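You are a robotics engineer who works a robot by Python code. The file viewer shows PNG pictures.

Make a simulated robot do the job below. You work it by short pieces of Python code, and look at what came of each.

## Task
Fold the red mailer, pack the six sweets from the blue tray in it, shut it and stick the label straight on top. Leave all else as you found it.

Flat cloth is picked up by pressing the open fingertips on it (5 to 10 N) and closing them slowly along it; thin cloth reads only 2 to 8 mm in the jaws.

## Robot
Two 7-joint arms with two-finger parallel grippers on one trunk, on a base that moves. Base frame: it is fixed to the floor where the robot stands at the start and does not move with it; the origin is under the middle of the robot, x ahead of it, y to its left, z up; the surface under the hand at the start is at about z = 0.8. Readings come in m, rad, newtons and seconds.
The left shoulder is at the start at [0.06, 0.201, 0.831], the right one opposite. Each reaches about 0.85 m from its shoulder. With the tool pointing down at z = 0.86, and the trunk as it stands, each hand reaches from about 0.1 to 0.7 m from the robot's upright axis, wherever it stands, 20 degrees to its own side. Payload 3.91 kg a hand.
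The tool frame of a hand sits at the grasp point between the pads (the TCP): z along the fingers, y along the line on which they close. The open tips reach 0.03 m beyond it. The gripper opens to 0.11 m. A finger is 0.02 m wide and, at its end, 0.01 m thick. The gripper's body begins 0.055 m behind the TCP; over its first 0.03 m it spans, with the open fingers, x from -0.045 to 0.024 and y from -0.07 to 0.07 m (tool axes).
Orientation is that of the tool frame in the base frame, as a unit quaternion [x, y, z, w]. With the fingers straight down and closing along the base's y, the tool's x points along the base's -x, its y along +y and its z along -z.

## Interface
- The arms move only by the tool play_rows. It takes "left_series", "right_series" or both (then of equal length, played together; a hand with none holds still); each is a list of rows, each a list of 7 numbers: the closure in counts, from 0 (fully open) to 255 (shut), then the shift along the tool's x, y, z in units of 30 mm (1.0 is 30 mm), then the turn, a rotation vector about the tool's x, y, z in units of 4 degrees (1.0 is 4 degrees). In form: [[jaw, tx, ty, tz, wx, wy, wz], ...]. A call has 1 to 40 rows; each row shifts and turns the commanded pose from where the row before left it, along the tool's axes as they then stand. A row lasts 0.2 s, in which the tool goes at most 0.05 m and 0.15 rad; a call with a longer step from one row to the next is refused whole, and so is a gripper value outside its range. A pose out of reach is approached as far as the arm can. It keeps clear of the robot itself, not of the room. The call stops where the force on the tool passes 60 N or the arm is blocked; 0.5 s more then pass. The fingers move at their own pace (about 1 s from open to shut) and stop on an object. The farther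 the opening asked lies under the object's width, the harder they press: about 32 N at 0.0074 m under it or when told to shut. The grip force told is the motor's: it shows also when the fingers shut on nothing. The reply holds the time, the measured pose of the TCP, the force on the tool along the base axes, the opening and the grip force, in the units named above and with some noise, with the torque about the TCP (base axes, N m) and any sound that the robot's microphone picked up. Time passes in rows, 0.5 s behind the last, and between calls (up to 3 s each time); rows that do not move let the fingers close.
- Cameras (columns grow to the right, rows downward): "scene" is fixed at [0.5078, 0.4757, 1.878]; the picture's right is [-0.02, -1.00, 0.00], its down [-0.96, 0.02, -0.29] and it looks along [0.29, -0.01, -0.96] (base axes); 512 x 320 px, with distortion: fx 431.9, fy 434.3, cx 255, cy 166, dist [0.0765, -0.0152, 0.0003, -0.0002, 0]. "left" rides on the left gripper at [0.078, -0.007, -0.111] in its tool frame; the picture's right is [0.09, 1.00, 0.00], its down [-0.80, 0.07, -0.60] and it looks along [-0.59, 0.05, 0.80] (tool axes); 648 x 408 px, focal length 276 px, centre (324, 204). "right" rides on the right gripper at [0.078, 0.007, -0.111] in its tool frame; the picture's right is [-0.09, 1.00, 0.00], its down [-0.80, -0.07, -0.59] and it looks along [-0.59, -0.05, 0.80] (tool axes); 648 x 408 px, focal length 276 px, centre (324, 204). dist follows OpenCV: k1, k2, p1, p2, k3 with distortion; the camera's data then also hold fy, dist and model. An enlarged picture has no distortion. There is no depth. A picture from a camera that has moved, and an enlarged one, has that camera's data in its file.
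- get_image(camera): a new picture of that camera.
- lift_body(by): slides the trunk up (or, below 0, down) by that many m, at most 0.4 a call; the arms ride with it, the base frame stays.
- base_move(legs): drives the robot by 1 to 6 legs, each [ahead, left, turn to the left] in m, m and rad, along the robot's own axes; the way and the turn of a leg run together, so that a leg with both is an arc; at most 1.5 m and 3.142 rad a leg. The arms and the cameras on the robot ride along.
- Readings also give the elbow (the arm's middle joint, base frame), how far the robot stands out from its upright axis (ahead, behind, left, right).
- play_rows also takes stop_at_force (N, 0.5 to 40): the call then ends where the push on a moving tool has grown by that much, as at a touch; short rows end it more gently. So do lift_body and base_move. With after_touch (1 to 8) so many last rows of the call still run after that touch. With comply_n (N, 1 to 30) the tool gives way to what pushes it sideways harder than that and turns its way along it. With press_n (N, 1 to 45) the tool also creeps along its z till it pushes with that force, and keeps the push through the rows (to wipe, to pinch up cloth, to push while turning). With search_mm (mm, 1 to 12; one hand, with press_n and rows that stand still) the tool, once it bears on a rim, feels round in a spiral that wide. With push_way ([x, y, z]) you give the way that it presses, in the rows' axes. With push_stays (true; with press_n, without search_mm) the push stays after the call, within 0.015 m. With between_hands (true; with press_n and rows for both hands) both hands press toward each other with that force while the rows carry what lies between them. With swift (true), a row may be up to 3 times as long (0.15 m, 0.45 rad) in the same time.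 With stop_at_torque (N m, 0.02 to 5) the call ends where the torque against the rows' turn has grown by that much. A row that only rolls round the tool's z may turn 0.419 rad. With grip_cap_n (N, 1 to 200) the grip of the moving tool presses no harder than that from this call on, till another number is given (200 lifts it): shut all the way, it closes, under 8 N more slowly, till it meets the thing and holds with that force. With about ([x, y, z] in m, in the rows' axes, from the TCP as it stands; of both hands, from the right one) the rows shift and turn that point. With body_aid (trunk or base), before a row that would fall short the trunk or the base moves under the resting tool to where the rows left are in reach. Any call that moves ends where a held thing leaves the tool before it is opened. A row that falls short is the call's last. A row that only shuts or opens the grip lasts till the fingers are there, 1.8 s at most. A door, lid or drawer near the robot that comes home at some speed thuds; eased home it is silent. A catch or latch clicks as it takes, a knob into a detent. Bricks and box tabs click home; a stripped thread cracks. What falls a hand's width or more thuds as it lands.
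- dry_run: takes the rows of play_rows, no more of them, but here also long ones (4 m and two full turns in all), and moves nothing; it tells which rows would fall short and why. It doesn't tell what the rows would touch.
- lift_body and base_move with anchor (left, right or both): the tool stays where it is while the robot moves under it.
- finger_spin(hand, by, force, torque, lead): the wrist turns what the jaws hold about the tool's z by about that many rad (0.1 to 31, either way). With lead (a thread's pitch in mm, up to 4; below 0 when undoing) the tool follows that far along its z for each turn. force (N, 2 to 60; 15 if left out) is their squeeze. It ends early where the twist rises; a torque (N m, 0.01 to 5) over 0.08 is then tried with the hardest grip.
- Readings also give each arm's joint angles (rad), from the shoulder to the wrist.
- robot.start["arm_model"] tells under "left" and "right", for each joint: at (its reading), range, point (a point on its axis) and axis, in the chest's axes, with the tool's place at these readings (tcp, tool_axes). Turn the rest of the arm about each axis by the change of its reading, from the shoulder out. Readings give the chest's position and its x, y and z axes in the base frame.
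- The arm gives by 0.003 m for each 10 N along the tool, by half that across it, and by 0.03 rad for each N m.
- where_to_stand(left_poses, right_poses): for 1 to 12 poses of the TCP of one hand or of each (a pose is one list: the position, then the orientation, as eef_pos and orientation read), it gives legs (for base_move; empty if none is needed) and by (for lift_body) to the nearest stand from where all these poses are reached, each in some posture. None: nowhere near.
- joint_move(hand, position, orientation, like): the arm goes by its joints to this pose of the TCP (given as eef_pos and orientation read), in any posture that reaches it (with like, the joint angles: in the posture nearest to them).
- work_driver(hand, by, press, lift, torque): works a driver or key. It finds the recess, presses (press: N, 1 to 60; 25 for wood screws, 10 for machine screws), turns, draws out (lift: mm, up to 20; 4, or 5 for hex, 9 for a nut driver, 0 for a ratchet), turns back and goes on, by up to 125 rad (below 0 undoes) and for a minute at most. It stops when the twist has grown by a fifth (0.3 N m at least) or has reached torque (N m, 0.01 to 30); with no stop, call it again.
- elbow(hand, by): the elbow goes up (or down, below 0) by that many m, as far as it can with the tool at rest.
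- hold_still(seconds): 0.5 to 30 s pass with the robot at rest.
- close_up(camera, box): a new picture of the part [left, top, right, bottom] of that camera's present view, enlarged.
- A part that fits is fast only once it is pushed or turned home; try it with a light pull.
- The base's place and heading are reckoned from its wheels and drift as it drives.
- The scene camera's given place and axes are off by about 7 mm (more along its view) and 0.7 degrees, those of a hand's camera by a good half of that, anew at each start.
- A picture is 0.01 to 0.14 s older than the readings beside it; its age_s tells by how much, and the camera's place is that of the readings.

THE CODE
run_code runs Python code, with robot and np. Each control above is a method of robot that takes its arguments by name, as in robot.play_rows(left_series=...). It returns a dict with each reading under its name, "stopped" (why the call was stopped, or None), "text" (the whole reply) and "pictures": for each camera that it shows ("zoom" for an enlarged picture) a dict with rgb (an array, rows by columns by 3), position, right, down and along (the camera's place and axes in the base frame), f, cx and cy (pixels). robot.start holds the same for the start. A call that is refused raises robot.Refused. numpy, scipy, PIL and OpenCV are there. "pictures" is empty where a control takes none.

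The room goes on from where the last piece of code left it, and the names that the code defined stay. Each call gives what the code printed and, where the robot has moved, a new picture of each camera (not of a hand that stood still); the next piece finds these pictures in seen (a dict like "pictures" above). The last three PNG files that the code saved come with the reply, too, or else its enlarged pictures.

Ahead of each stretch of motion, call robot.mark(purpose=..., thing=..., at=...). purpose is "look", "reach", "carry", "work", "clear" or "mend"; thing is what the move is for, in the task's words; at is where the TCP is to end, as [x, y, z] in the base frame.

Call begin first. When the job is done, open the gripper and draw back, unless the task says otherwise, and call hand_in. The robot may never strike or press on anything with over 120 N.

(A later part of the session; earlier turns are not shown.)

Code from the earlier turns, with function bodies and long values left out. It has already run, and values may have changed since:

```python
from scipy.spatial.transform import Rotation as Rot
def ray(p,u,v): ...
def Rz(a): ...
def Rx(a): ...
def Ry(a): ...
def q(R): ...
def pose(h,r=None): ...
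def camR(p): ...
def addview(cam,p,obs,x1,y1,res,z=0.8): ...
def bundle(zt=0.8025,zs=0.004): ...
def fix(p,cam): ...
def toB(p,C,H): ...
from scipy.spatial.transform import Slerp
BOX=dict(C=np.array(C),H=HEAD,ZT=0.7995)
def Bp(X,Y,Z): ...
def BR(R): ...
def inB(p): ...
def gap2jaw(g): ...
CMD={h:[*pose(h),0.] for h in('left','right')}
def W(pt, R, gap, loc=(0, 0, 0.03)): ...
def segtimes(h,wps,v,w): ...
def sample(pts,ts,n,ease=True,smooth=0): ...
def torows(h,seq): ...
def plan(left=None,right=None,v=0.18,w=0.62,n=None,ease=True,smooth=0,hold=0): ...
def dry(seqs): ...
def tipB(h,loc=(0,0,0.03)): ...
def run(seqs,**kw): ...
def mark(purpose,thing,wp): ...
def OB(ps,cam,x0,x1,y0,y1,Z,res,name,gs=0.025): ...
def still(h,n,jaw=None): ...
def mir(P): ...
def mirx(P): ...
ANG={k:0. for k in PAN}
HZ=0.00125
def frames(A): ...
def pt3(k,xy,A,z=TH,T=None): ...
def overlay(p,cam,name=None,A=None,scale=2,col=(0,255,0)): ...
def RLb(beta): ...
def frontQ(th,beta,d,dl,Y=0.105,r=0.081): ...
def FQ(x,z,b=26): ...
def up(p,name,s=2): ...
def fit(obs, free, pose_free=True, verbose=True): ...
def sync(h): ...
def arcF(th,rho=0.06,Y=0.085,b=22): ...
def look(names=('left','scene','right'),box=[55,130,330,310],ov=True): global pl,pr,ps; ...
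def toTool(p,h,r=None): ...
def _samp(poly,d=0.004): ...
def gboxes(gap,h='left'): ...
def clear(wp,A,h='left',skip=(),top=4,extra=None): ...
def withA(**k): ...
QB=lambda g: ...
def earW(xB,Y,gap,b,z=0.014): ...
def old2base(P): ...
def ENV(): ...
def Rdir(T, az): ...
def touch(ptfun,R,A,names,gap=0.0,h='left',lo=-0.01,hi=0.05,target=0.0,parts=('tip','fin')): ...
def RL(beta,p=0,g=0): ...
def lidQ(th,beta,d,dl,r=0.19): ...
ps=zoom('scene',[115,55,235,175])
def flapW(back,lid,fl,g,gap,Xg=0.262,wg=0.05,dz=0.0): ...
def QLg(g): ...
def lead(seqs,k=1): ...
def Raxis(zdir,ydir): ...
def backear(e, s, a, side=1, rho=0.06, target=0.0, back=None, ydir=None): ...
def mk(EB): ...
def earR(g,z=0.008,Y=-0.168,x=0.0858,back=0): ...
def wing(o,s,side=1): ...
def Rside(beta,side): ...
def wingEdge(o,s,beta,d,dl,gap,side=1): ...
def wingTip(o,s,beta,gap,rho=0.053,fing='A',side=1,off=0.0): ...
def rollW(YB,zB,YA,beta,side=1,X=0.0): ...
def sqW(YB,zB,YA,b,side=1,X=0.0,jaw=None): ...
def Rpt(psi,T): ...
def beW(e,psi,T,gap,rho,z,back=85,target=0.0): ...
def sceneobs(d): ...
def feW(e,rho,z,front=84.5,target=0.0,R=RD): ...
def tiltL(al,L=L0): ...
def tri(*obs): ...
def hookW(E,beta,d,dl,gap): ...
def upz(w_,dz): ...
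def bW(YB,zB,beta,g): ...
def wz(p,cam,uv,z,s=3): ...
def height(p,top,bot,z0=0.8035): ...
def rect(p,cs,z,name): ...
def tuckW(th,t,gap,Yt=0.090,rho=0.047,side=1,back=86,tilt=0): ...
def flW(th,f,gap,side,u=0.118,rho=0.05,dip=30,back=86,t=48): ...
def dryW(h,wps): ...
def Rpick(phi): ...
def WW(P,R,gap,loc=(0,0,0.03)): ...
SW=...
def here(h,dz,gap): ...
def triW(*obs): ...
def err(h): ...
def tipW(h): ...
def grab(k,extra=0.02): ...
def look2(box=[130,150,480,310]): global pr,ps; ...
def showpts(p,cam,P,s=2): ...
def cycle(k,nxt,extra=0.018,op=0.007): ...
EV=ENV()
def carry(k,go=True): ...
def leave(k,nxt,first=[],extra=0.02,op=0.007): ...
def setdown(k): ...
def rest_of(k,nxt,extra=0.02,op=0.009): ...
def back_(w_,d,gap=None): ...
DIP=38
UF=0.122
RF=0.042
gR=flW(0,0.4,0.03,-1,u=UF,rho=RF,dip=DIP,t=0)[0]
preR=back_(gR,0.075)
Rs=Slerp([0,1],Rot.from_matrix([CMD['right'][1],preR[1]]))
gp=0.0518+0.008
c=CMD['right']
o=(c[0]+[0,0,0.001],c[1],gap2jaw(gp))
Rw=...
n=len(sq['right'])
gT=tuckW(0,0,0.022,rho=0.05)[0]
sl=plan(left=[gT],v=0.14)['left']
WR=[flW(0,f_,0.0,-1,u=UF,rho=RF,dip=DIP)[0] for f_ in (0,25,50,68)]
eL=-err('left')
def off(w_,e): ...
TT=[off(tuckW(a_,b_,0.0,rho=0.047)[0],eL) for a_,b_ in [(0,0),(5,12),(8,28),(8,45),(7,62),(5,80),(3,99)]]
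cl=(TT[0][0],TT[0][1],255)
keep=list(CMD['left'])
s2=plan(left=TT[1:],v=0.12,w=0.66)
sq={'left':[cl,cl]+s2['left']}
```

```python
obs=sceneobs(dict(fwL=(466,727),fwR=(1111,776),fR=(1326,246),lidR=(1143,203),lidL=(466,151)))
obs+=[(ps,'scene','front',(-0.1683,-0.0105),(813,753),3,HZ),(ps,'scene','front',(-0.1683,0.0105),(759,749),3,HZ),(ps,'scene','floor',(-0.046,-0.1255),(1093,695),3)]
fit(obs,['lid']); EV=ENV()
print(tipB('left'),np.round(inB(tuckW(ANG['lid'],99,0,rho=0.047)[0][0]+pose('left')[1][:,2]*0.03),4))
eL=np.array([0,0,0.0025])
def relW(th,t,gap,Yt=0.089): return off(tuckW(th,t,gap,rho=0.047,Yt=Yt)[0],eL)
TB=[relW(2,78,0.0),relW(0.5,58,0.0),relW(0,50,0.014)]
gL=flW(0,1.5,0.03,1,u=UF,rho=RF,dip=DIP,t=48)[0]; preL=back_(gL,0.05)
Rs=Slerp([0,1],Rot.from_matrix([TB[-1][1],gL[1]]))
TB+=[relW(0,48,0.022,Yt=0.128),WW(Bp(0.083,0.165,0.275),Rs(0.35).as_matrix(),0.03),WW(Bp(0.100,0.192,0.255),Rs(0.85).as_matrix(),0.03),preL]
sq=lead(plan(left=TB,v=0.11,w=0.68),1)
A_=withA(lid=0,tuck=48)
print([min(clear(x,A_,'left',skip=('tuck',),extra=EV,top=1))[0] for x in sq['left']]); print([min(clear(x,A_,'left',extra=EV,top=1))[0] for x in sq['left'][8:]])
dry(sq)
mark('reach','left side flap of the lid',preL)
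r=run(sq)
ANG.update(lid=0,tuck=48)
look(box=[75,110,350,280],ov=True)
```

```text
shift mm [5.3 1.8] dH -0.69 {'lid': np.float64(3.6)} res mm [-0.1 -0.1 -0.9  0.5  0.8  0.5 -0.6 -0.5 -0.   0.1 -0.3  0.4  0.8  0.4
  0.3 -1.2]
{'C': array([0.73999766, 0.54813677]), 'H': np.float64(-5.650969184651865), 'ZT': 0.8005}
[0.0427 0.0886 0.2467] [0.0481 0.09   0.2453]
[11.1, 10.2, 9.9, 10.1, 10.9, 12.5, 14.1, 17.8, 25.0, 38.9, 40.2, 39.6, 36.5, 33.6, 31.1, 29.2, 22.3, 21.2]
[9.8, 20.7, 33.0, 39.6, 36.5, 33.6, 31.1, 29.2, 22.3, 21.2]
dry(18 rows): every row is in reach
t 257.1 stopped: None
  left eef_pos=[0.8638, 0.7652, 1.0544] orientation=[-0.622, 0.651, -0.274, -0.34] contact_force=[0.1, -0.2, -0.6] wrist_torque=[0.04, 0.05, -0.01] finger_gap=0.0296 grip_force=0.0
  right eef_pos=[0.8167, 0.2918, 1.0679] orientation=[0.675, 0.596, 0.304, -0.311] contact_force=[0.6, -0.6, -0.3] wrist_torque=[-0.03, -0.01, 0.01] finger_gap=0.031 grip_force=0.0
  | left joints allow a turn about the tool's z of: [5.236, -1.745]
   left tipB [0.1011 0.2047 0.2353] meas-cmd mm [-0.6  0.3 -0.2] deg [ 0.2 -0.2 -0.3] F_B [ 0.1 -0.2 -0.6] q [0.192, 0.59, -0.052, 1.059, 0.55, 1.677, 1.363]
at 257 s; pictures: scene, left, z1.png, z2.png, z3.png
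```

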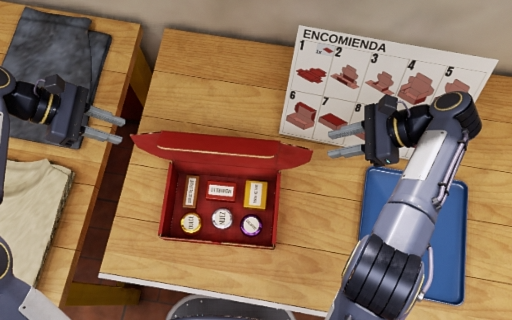

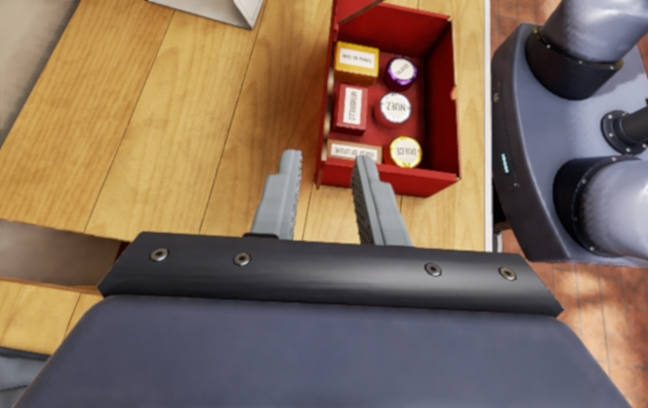

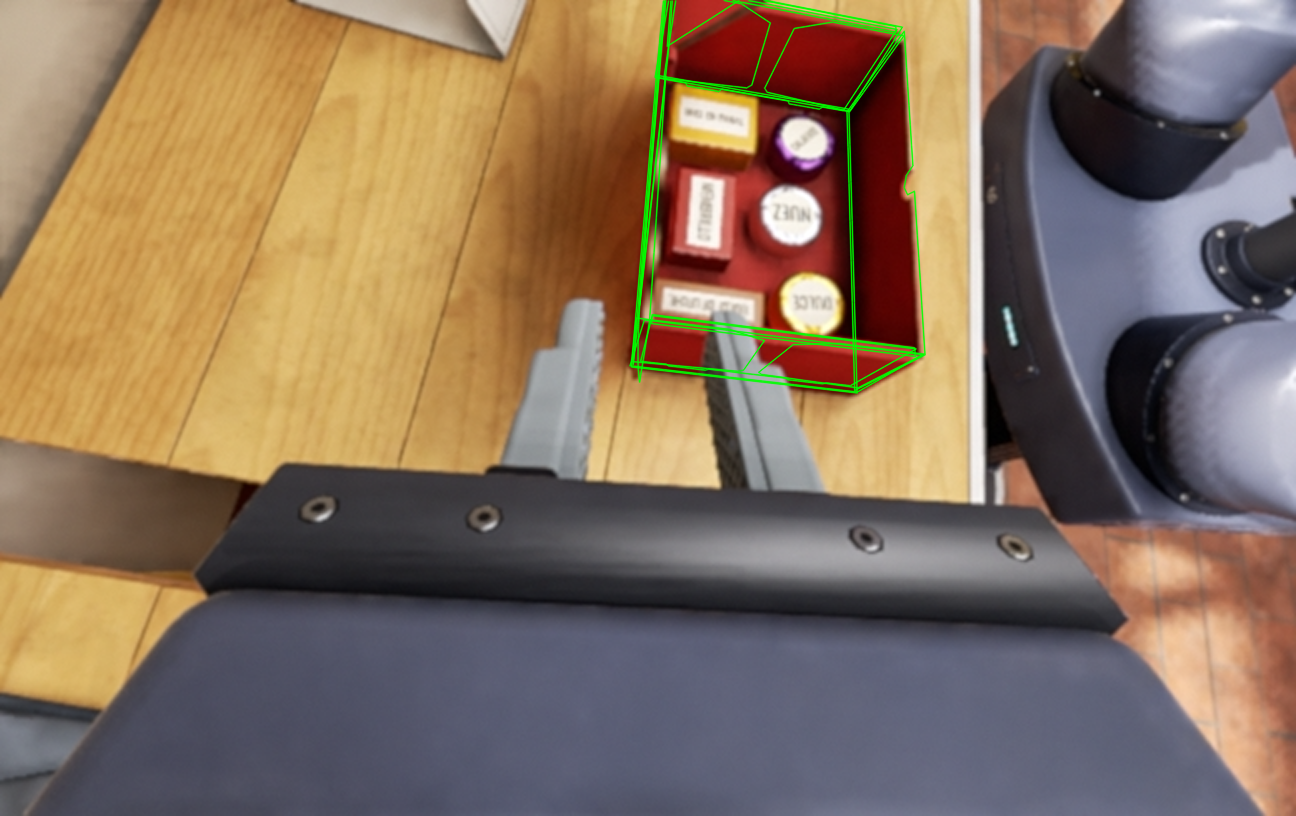

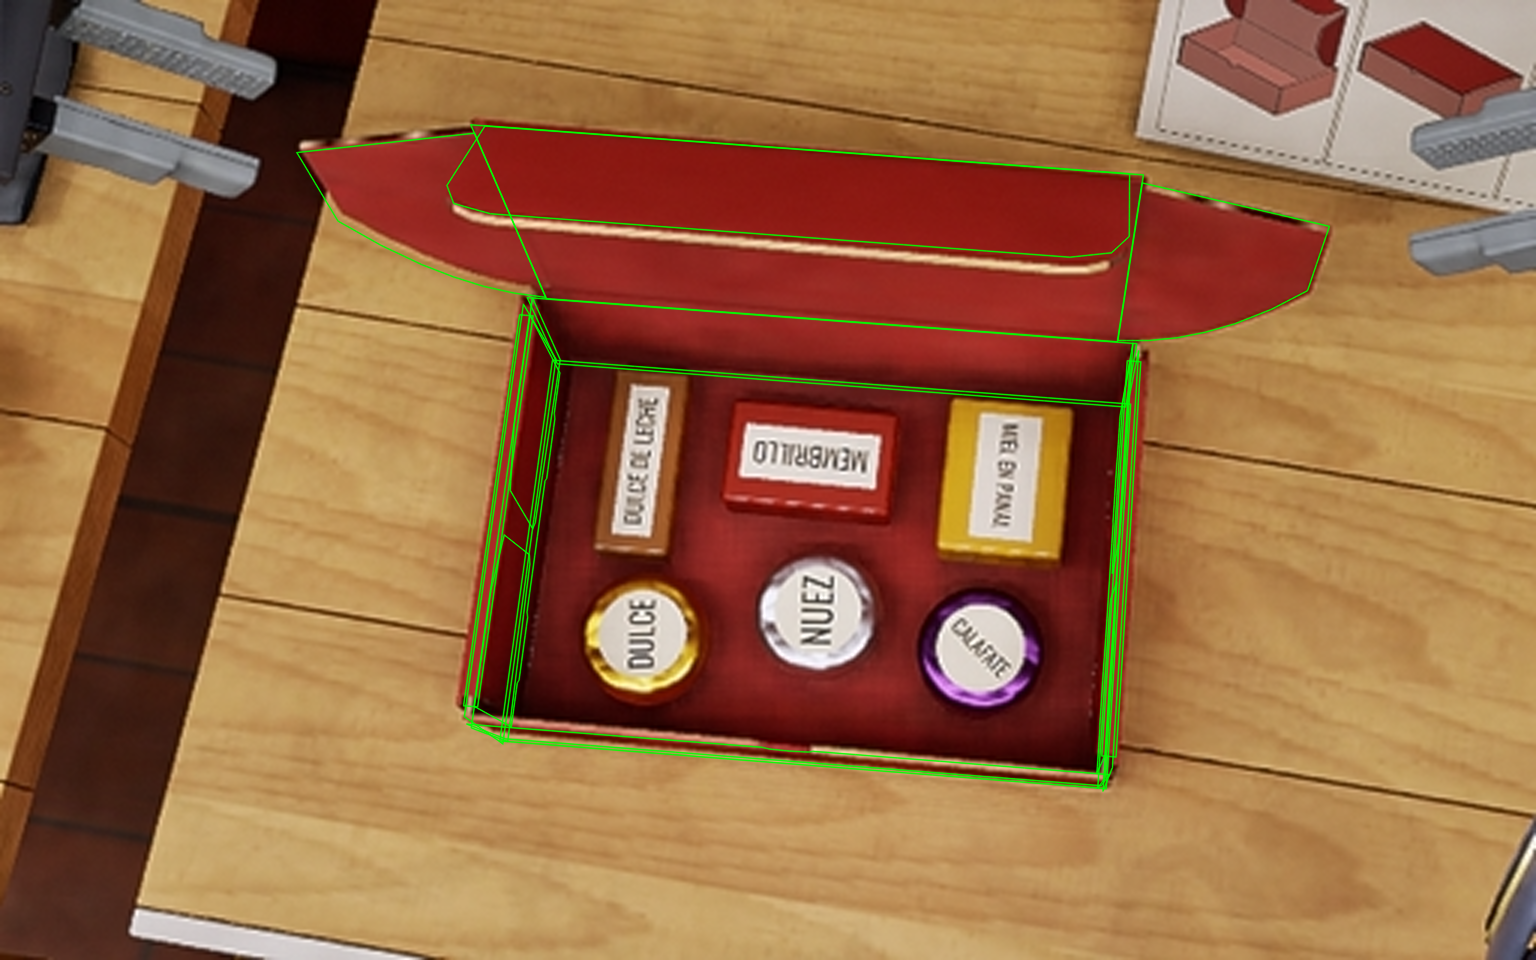

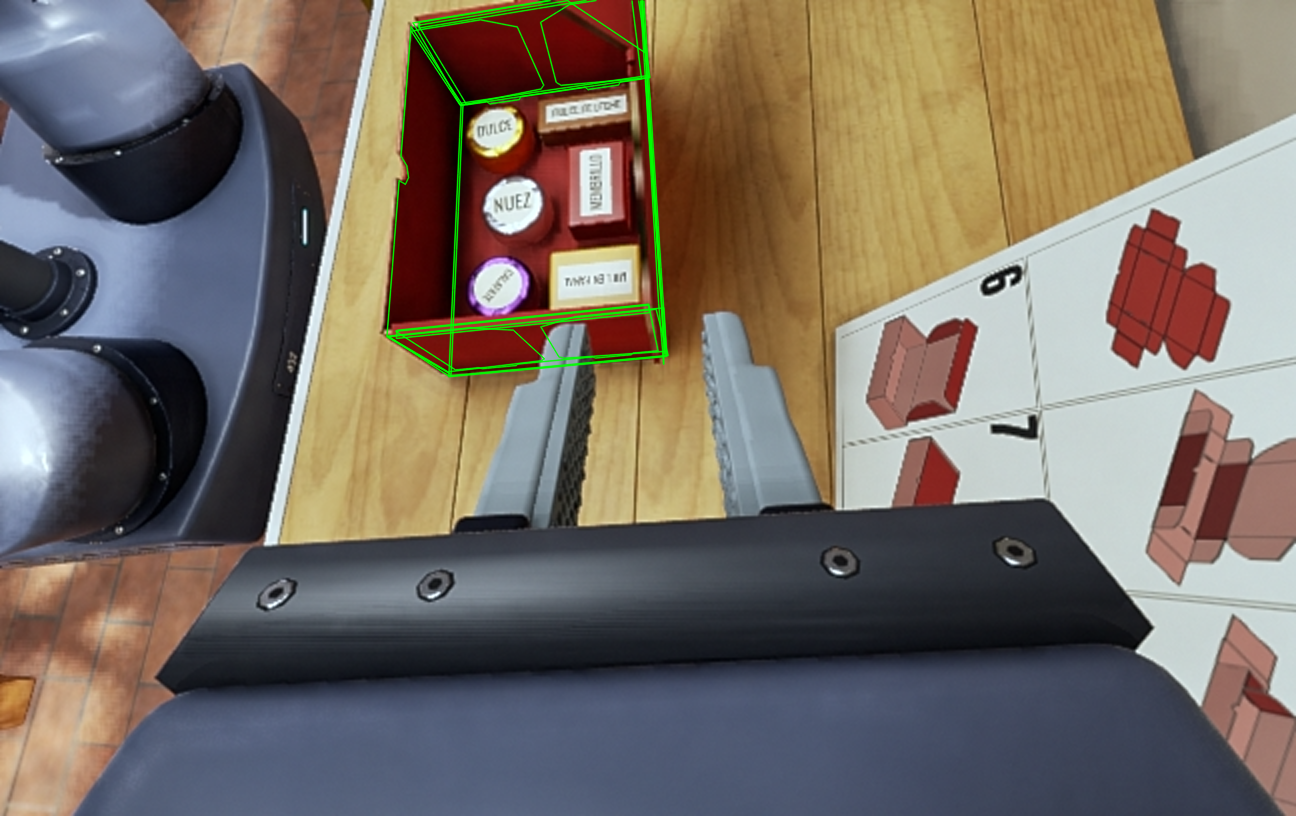

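```python
obs=sceneobs(dict(fwL=(466,722),fwR=(1110,775),fR=(1328,229),fL=(300,145),lidR=(1143,175),lidL=(474,122)))
obs+=[(ps,'scene','front',(-0.1683,-0.0105),(812,749),3,HZ),(ps,'scene','front',(-0.1683,0.0105),(759,745),3,HZ),(ps,'scene','floor',(-0.046,-0.1255),(1093,693),3),(ps,'scene','floor',(0.046,-0.1255),(1109,490),3),(ps,'scene','floor',(-0.046,0.1255),(533,640),3),(ps,'scene','floor',(0.046,0.1255),(563,437),3),(ps,'scene','tuck',(0.4145,0.0),(780,245),3,HZ)]
fit(obs,['lid','tuck','fL','fR']); EV=ENV()
TR=float(ANG['tuck'])
def pushW(th,f,gam,gap,side,u=0.129,rho=0.0365,back=86):
    k='fL' if side>0 else 'fR'; A=withA(back=back,lid=th,fL=f,fR=f,tuck=TR)
    R=Rz(-BOX['H'])@flW(0,gam,0,side,dip=DIP)[0][1]
    P=pt3(k,(0.1695+u,side*(0.123+rho)),A,0.0)
    return W(P,R,gap,(0.009,-side*gap/2,0.03)),A
HS={'left':1,'right':-1}
for h,sd in HS.items():
    print(h)
    for f_ in (0,25,50,68):
        w_,A=flW(0,f_,0.003,sd,u=UF,rho=RF,dip=DIP,t=TR); print(f_,np.round(inB(w_[0]),3),clear(w_,A,h,skip=('fL','fR'),extra=EV,top=2))
    for p_ in [(0,68,68,0.0025),(0,76,62,0.02),(0,86,50,0.045),(0,97,36,0.07),(15,97,36,0.07),(30,97,36,0.07),(45,97,36,0.07),(60,97,36,0.07)]:
        w_,A=pushW(*p_,sd); print(p_,np.round(inB(w_[0]),3),[c for c in clear(w_,A,h,extra=EV,top=8)][:5])
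```

```text
shift mm [ 1.9 -0.5] dH -0.5 {'lid': np.float64(0.5), 'tuck': np.float64(51.6), 'fL': np.float64(1.0), 'fR': np.float64(0.6)} res mm [-0.1 -1.2 -1.   0.   1.4  0.1  0.2  0.   1.1  0.5 -0.  -0.4 -0.2  0.1
  0.5 -0.1  0.3 -1.2 -0.2 -0.7 -1.   0.6 -1.5  2.2  0.3  0. ]
{'C': array([0.74191771, 0.54766036]), 'H': np.float64(-6.147260012473596), 'ZT': 0.8005}
left
0 [0.103 0.189 0.223] [(35.2, 'tipm', 'lid'), (35.2, 'tipp', 'lid')]
25 [0.075 0.182 0.225] [(35.2, 'tipm', 'lid'), (35.2, 'tipp', 'lid')]
50 [0.053 0.165 0.227] [(35.2, 'tipm', 'lid'), (35.2, 'tipp', 'lid')]
68 [0.042 0.148 0.227] [(35.2, 'tipm', 'lid'), (35.2, 'tipp', 'lid')]
(0, 68, 68, 0.0025) [0.042 0.148 0.227] [(-0.0, 'finm', 'fL'), (0.0, 'finp', 'fL'), (-0.0, 'tipm', 'fL'), (0.0, 'tipp', 'fL'), (35.3, 'tipm', 'lid')]
(0, 76, 62, 0.02) [0.038 0.138 0.228] [(0.2, 'tipm', 'fL'), (3.9, 'finm', 'fL'), (8.9, 'finp', 'fL'), (10.1, 'tipp', 'fL'), (34.5, 'tipm', 'lid')]
(0, 86, 50, 0.045) [0.03  0.128 0.228] [(0.2, 'tipm', 'fL'), (9.4, 'finm', 'fL'), (21.9, 'finp', 'fL'), (21.9, 'tipp', 'fL'), (30.8, 'tipm', 'lid')]
(0, 97, 36, 0.07) [0.021 0.123 0.229] [(0.2, 'tipm', 'fL'), (13.8, 'finm', 'fL'), (27.2, 'tipm', 'lid'), (36.6, 'finm', 'lid'), (37.1, 'tipp', 'fL')]
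(15, 97, 36, 0.07) [-0.012  0.123  0.217] [(0.2, 'tipm', 'fL'), (13.3, 'finm', 'fL'), (27.4, 'tipm', 'lid'), (33.3, 'finm', 'lid'), (36.3, 'tipp', 'fL')]
(30, 97, 36, 0.07) [-0.041  0.123  0.198] [(0.2, 'tipm', 'fL'), (12.8, 'finm', 'fL'), (27.9, 'body', 'tuck'), (28.2, 'tipm', 'lid'), (30.5, 'finm', 'lid')]
(45, 97, 36, 0.07) [-0.063  0.123  0.171] [(0.2, 'tipm', 'fL'), (12.3, 'finm', 'fL'), (12.3, 'finp', 'tuck'), (26.5, 'sldp', 'tuck'), (26.8, 'body', 'tuck')]
(60, 97, 36, 0.07) [-0.079  0.123  0.14 ] [(-7.2, 'finp', 'tuck'), (0.2, 'tipm', 'fL'), (11.8, 'finm', 'fL'), (13.0, 'tipp', 'tuck'), (25.6, 'tipm', 'oL')]
right
0 [ 0.103 -0.189  0.223] [(35.2, 'tipm', 'lid'), (35.2, 'tipp', 'lid')]
25 [ 0.075 -0.182  0.225] [(35.2, 'tipm', 'lid'), (35.2, 'tipp', 'lid')]
50 [ 0.053 -0.165  0.227] [(35.2, 'tipm', 'lid'), (35.2, 'tipp', 'lid')]
68 [ 0.042 -0.148  0.227] [(35.2, 'tipm', 'lid'), (35.2, 'tipp', 'lid')]
(0, 68, 68, 0.0025) [ 0.042 -0.148  0.227] [(0.0, 'finm', 'fR'), (-0.0, 'finp', 'fR'), (0.0, 'tipm', 'fR'), (-0.0, 'tipp', 'fR'), (35.3, 'tipm', 'lid')]
(0, 76, 62, 0.02) [ 0.038 -0.138  0.228] [(0.2, 'tipp', 'fR'), (3.9, 'finp', 'fR'), (8.9, 'finm', 'fR'), (10.1, 'tipm', 'fR'), (34.5, 'tipp', 'lid')]
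(0, 86, 50, 0.045) [ 0.03  -0.128  0.228] [(0.2, 'tipp', 'fR'), (9.4, 'finp', 'fR'), (21.9, 'finm', 'fR'), (21.9, 'tipm', 'fR'), (30.8, 'tipp', 'lid')]
(0, 97, 36, 0.07) [ 0.021 -0.123  0.229] [(0.2, 'tipp', 'fR'), (13.8, 'finp', 'fR'), (27.2, 'tipp', 'lid'), (36.6, 'finp', 'lid'), (37.1, 'tipm', 'fR')]
(15, 97, 36, 0.07) [-0.012 -0.123  0.217] [(0.2, 'tipp', 'fR'), (13.3, 'finp', 'fR'), (27.4, 'tipp', 'lid'), (33.3, 'finp', 'lid'), (36.3, 'tipm', 'fR')]
(30, 97, 36, 0.07) [-0.041 -0.123  0.198] [(0.2, 'tipp', 'fR'), (12.8, 'finp', 'fR'), (27.9, 'body', 'tuck'), (28.2, 'tipp', 'lid'), (30.5, 'finp', 'lid')]
(45, 97, 36, 0.07) [-0.063 -0.123  0.171] [(0.2, 'tipp', 'fR'), (12.3, 'finm', 'tuck'), (12.3, 'finp', 'fR'), (26.5, 'sldm', 'tuck'), (26.8, 'body', 'tuck')]
(60, 97, 36, 0.07) [-0.079 -0.123  0.14 ] [(-7.2, 'finm', 'tuck'), (0.2, 'tipp', 'fR'), (11.8, 'finp', 'fR'), (13.0, 'tipm', 'tuck'), (25.6, 'tipp', 'oR')]
at 257 s; pictures: none, as the robot has not moved
```

```python
def pushW(th,f,gam,gap,side,roll=0,u=0.129,rho=0.0365,back=86,dip=DIP):
    k='fL' if side>0 else 'fR'; A=withA(back=back,lid=th,fL=f,fR=f,tuck=TR)
    R=Rz(-BOX['H'])@flW(roll,gam,0,side,dip=dip)[0][1]
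    P=pt3(k,(0.1695+u,side*(0.123+rho)),A,0.0)
    return W(P,R,gap,(0.009,-side*gap/2,0.03)),A
out=[]
for gam in (15,25,36):
  for roll in (0,15,30):
    for gap in (0.055,0.07):
      for dip in (38,25):
        w_,A=pushW(59,97,gam,gap,1,roll,dip=dip); c=[x for x in clear(w_,A,'left',extra=EV,top=12) if not (x[1] in('tipm','finm') and x[2]=='fL')]
        out.append((c[0][0],gam,roll,gap,dip,c[:2]))
for o_ in sorted(out,reverse=True)[:8]: print(o_)
```

```text
(18.2, 36, 15, 0.055, 25, [(18.2, 'tipp', 'front'), (22.7, 'finp', 'front')])
(18.2, 15, 15, 0.07, 38, [(18.2, 'tipp', 'front'), (22.5, 'finm', 'lid')])
(18.0, 25, 15, 0.055, 38, [(18.0, 'tipp', 'front'), (19.6, 'finp', 'tuck')])
(17.9, 25, 15, 0.07, 38, [(17.9, 'tipp', 'front'), (19.8, 'finp', 'tuck')])
(17.8, 15, 15, 0.055, 38, [(17.8, 'tipp', 'front'), (20.7, 'tipp', 'iL')])
(17.3, 15, 0, 0.055, 25, [(17.3, 'finp', 'tuck'), (21.7, 'tipp', 'tuck')])
(16.3, 25, 15, 0.055, 25, [(16.3, 'tipp', 'front'), (22.7, 'finp', 'front')])
(15.9, 15, 15, 0.07, 25, [(15.9, 'tipp', 'front'), (24.1, 'finp', 'front')])
at 257 s; pictures: none, as the robot has not moved
```

```python
F0={'left':float(ANG['fL']),'right':float(ANG['fR'])}; TH0=float(ANG['lid'])
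G={h:off(flW(TH0,F0[h],0.022,sd,u=UF,rho=RF,dip=DIP,t=TR)[0],-err(h)) for h,sd in HS.items()}
sq=plan(left=[back_(G['left'],0.03),G['left']],right=[back_(G['right'],0.04),G['right']],v=0.11); dry(sq)
mark('reach','side flaps of the lid',G['left']); r=run(sq)
E_={h:-err(h) for h in HS}; print(E_)
WP={}
for h,sd in HS.items():
    j=252.0
    a=[off(flW(TH0,f_,0,sd,u=UF,rho=RF,dip=DIP,t=TR)[0],E_[h]) for f_ in (F0[h],14,28,42,56,69)]
    WP[h]=[(w_[0],w_[1],j) for w_ in a]
keep={h:list(CMD[h]) for h in HS}
for h in HS: CMD[h]=list(WP[h][0])
s2=plan(left=WP['left'][1:],right=WP['right'][1:],v=0.1,w=0.62)
for h in HS: CMD[h]=keep[h]
sq={h:[WP[h][0]]*2+s2[h] for h in HS}; dry(sq)
mark('work','side flaps of the lid',WP['left'][-1]); r=run(sq)
ANG.update(fL=68,fR=68)
look(box=[75,110,350,280],ov=True)
```

```text
dry(5 rows): every row is in reach
t 258.4 stopped: None
  left eef_pos=[0.8612, 0.7235, 1.0234] orientation=[-0.615, 0.658, -0.274, -0.338] contact_force=[-1.2, -0.9, 0.2] wrist_torque=[0.0, -0.05, -0.01] finger_gap=0.0226 grip_force=0.1
  right eef_pos=[0.823, 0.351, 1.0234] orientation=[0.68, 0.59, 0.31, -0.305] contact_force=[0.1, 0.1, 0.3] wrist_torque=[0.0, 0.02, 0.02] finger_gap=0.0218 grip_force=0.0
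  | left joints allow a turn about the tool's z of: [5.236, -1.745]
  | right joints allow a turn about the tool's z of: [1.92, -4.363]
   left tipB [0.099  0.1641 0.2043] meas-cmd mm [-1.4 -0.7 -0.6] deg [ 0.4 -0.3 -0.3] F_B [-1.1 -1.   0.2] q [0.141, 0.599, -0.038, 1.187, 0.548, 1.538, 1.328]
   right tipB [ 0.101  -0.1634  0.2043] meas-cmd mm [-0.7  3.1 -2.3] deg [-0.5 -0.6  0. ] F_B [0.1 0.1 0.3] q [-0.351, 0.63, -0.85, 1.349, 0.958, 1.628, 1.121]
{'left': array([0.00141005, 0.00069173, 0.00061439]), 'right': array([ 0.00065243, -0.00313187,  0.00230806])}
dry(13 rows): every row is in reach
t 261.5 stopped: None
  left eef_pos=[0.799, 0.6898, 1.0272] orientation=[0.884, -0.214, 0.403, 0.106] contact_force=[-0.1, -0.3, 1.6] wrist_torque=[0.01, 0.17, -0.12] finger_gap=0.0022 grip_force=32.6
  right eef_pos=[0.7657, 0.3973, 1.0268] orientation=[0.901, 0.117, 0.412, -0.063] contact_force=[-0.8, 1.2, 1.5] wrist_torque=[0.22, -0.22, 0.21] finger_gap=0.002 grip_force=32.6
  | left joints allow a turn about the tool's z of: [5.934, -0.175]
  | right joints allow a turn about the tool's z of: [1.222, -6.283]
   left tipB [0.0626 0.1389 0.2071] meas-cmd mm [-0.3  0.1 -0.9] deg [ 0.1 -0.6 -0.5] F_B [-0.1 -0.3  1.6] q [-0.337, 0.04, -0.175, 2.075, -0.106, 0.267, 2.838]
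   right tipB [ 0.0608 -0.1383  0.2067] meas-cmd mm [-1.5  2.8 -3. ] deg [-0.1 -0.6  0.4] F_B [-0.9  1.1  1.5] q [-1.724, 0.255, -1.621, 2.143, 0.52, 0.239, 2.426]
at 261 s; pictures: scene, right, left, z1.png, z2.png, z3.png
```

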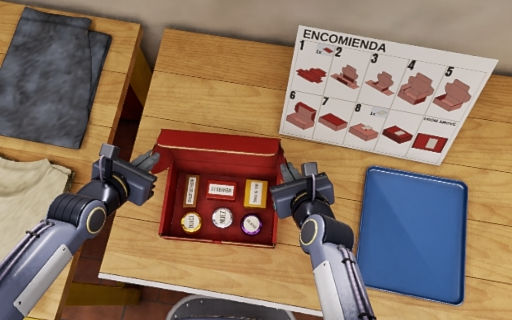

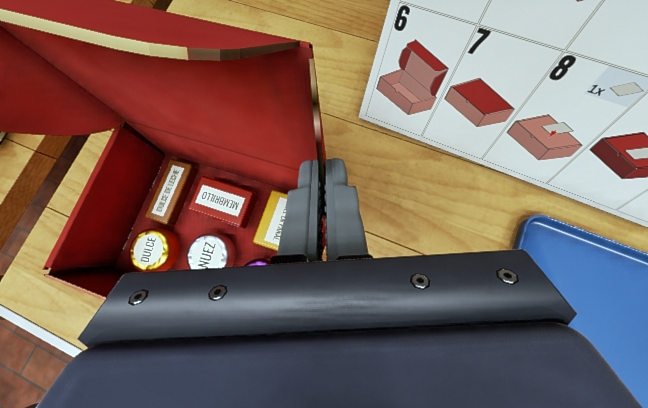

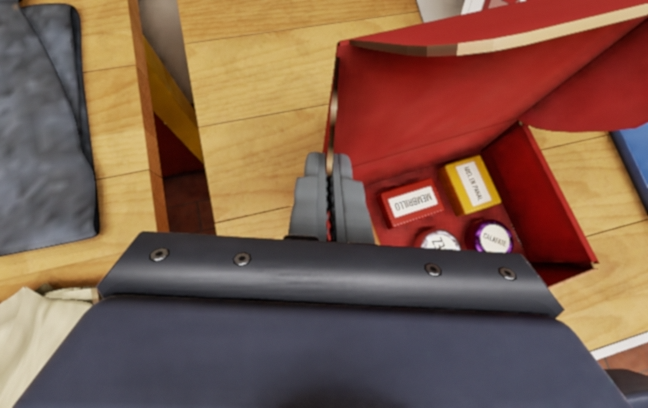

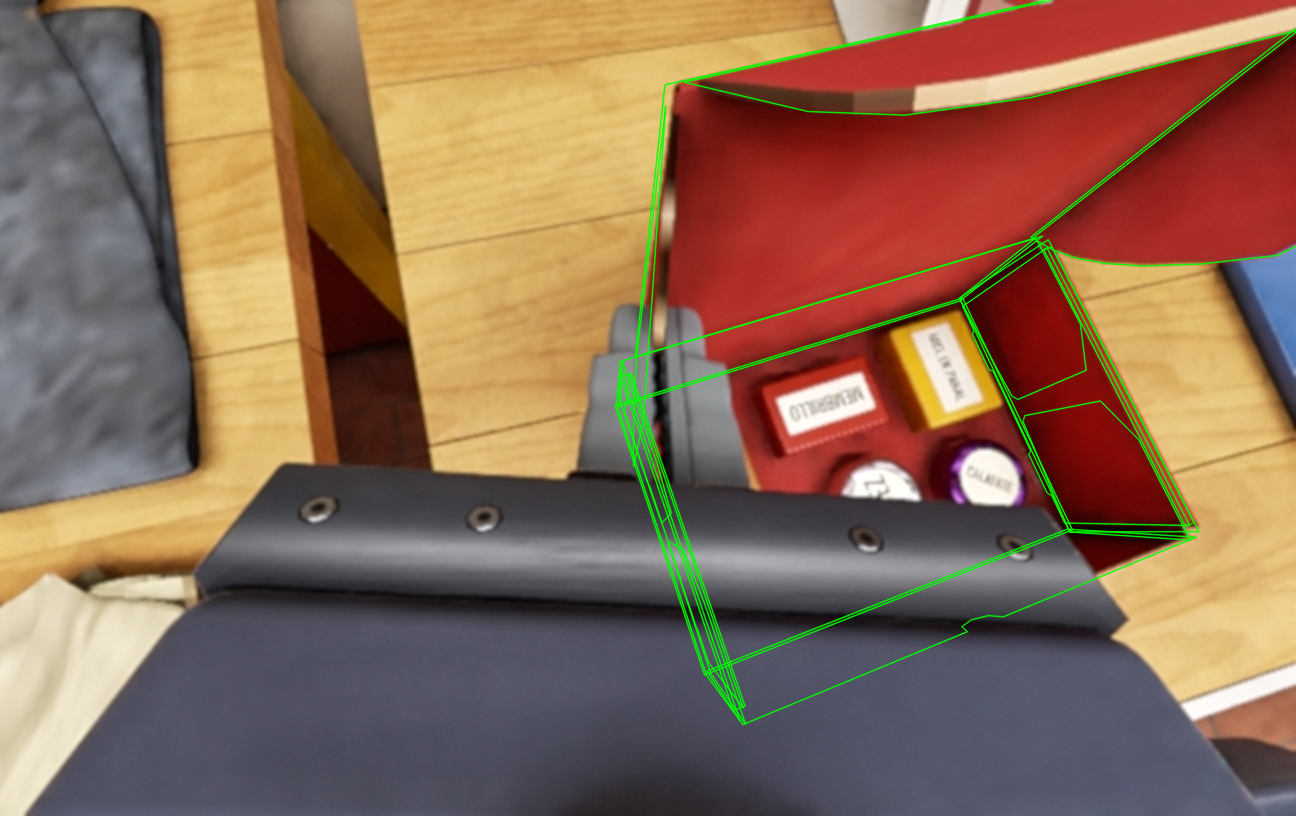

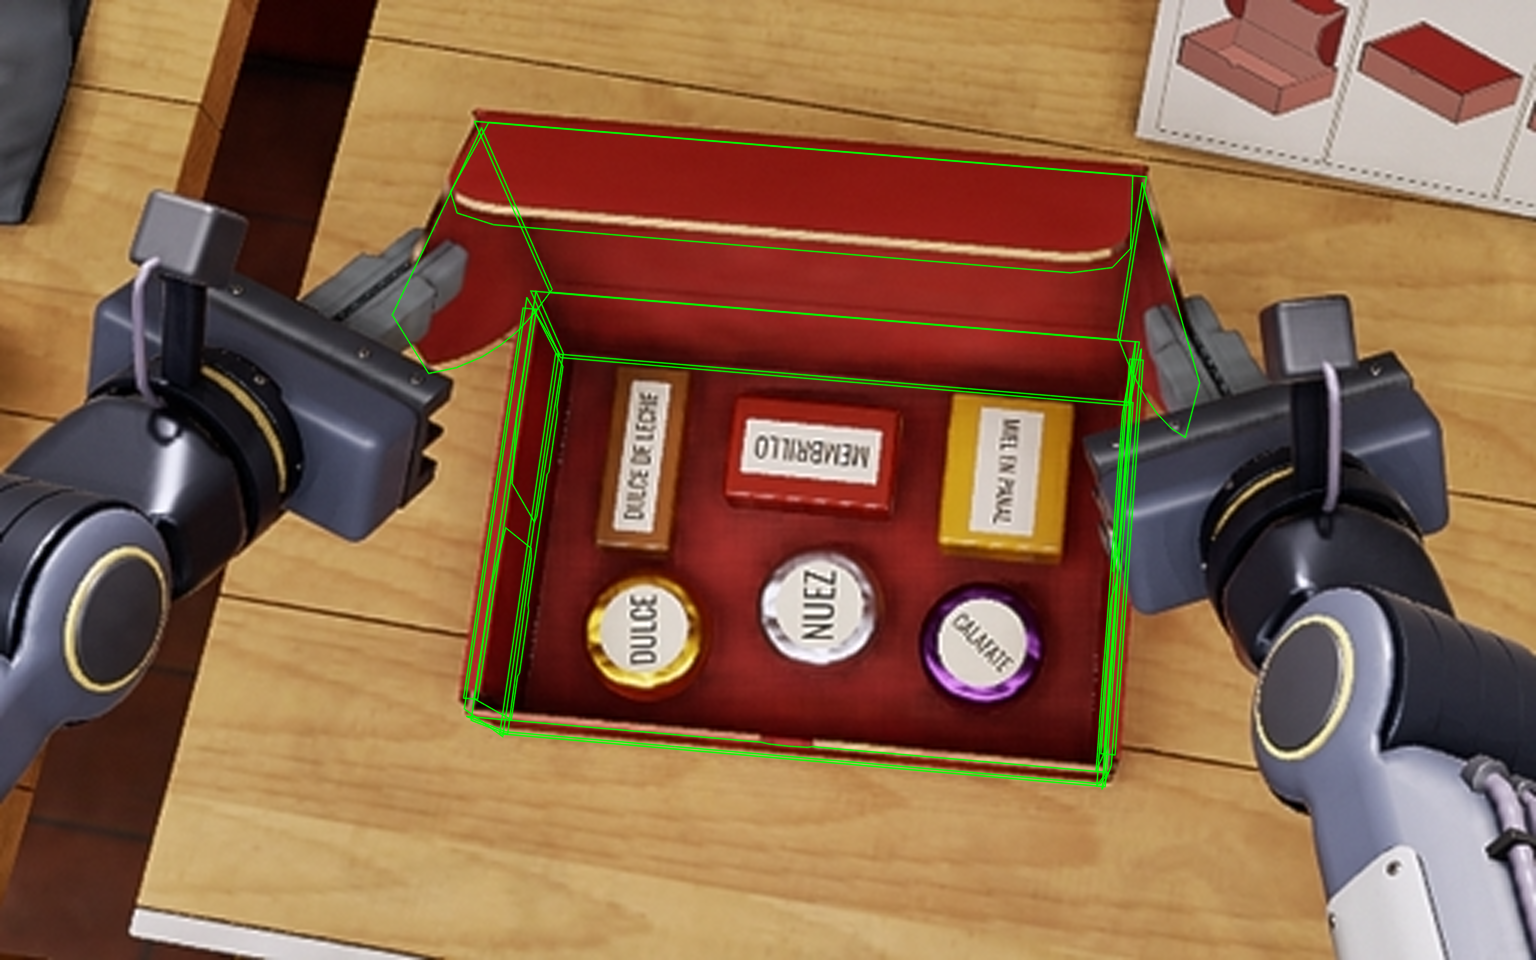

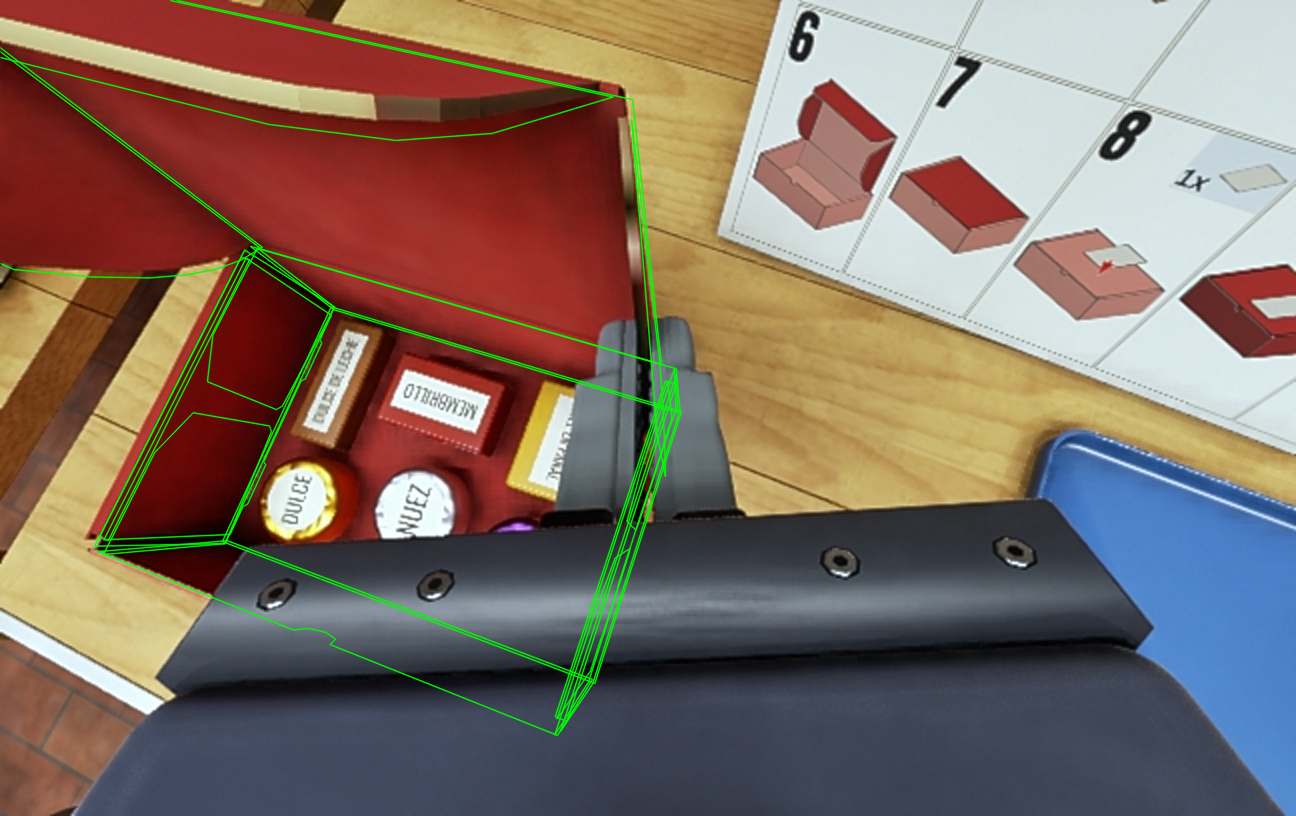

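```python
E_={h:-err(h) for h in HS}
RHO=0.039
PP=[(0,69,69,0.004),(0,77,62,0.022),(0,87,49,0.045),(0,97,34,0.066)]
WP={h:[off(pushW(*p_,sd,rho=RHO)[0],E_[h]) for p_ in PP] for h,sd in HS.items()}
for h in HS:
    WP[h][0]=(CMD[h][0],CMD[h][1],gap2jaw(0.006))
    print(h,np.round(off(pushW(*PP[0],HS[h],rho=RHO)[0],E_[h])[0]-CMD[h][0],4))
sq=lead(plan(left=WP['left'][1:],right=WP['right'][1:],n=9,ease=False),1); dry(sq)
mark('work','side flaps of the lid',WP['left'][-1]); r=run(sq)
ANG.update(fL=97,fR=97,lid=0)
look(box=[75,110,350,280],ov=True)
```

```text
left [-0.0023 -0.0005  0.0008]
right [-0.0005  0.0003  0.0012]
dry(9 rows): every row is in reach
t 263.7 stopped: None
  left eef_pos=[0.7758, 0.6704, 1.0284] orientation=[0.783, -0.461, 0.346, 0.234] contact_force=[0.7, 2.4, -0.9] wrist_torque=[0.0, 0.07, 0.13] finger_gap=0.0658 grip_force=0.6
  right eef_pos=[0.7489, 0.4189, 1.0287] orientation=[0.828, 0.371, 0.374, -0.194] contact_force=[-0.1, -2.6, -2.2] wrist_torque=[-0.01, 0.1, -0.1] finger_gap=0.0663 grip_force=0.7
  | left joints allow a turn about the tool's z of: [4.712, -1.396]
  | right joints allow a turn about the tool's z of: [1.571, -4.712]
   left tipB [0.0325 0.1063 0.2084] meas-cmd mm [-0.4  0.6 -1.8] deg [ 0.7 -0.3 -0.2] F_B [ 0.4  2.5 -0.9] q [-0.108, 0.12, -0.119, 1.92, 0.627, 0.796, 1.677]
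   right tipB [ 0.033  -0.1079  0.2088] meas-cmd mm [-1.6  0.8 -3.6] deg [-0.5 -0.6 -0.4] F_B [ 0.2 -2.6 -2.2] q [-1.154, 0.143, -1.18, 2.016, 0.803, 0.731, 1.639]
at 264 s; pictures: scene, right, left, z1.png, z2.png, z3.png
```

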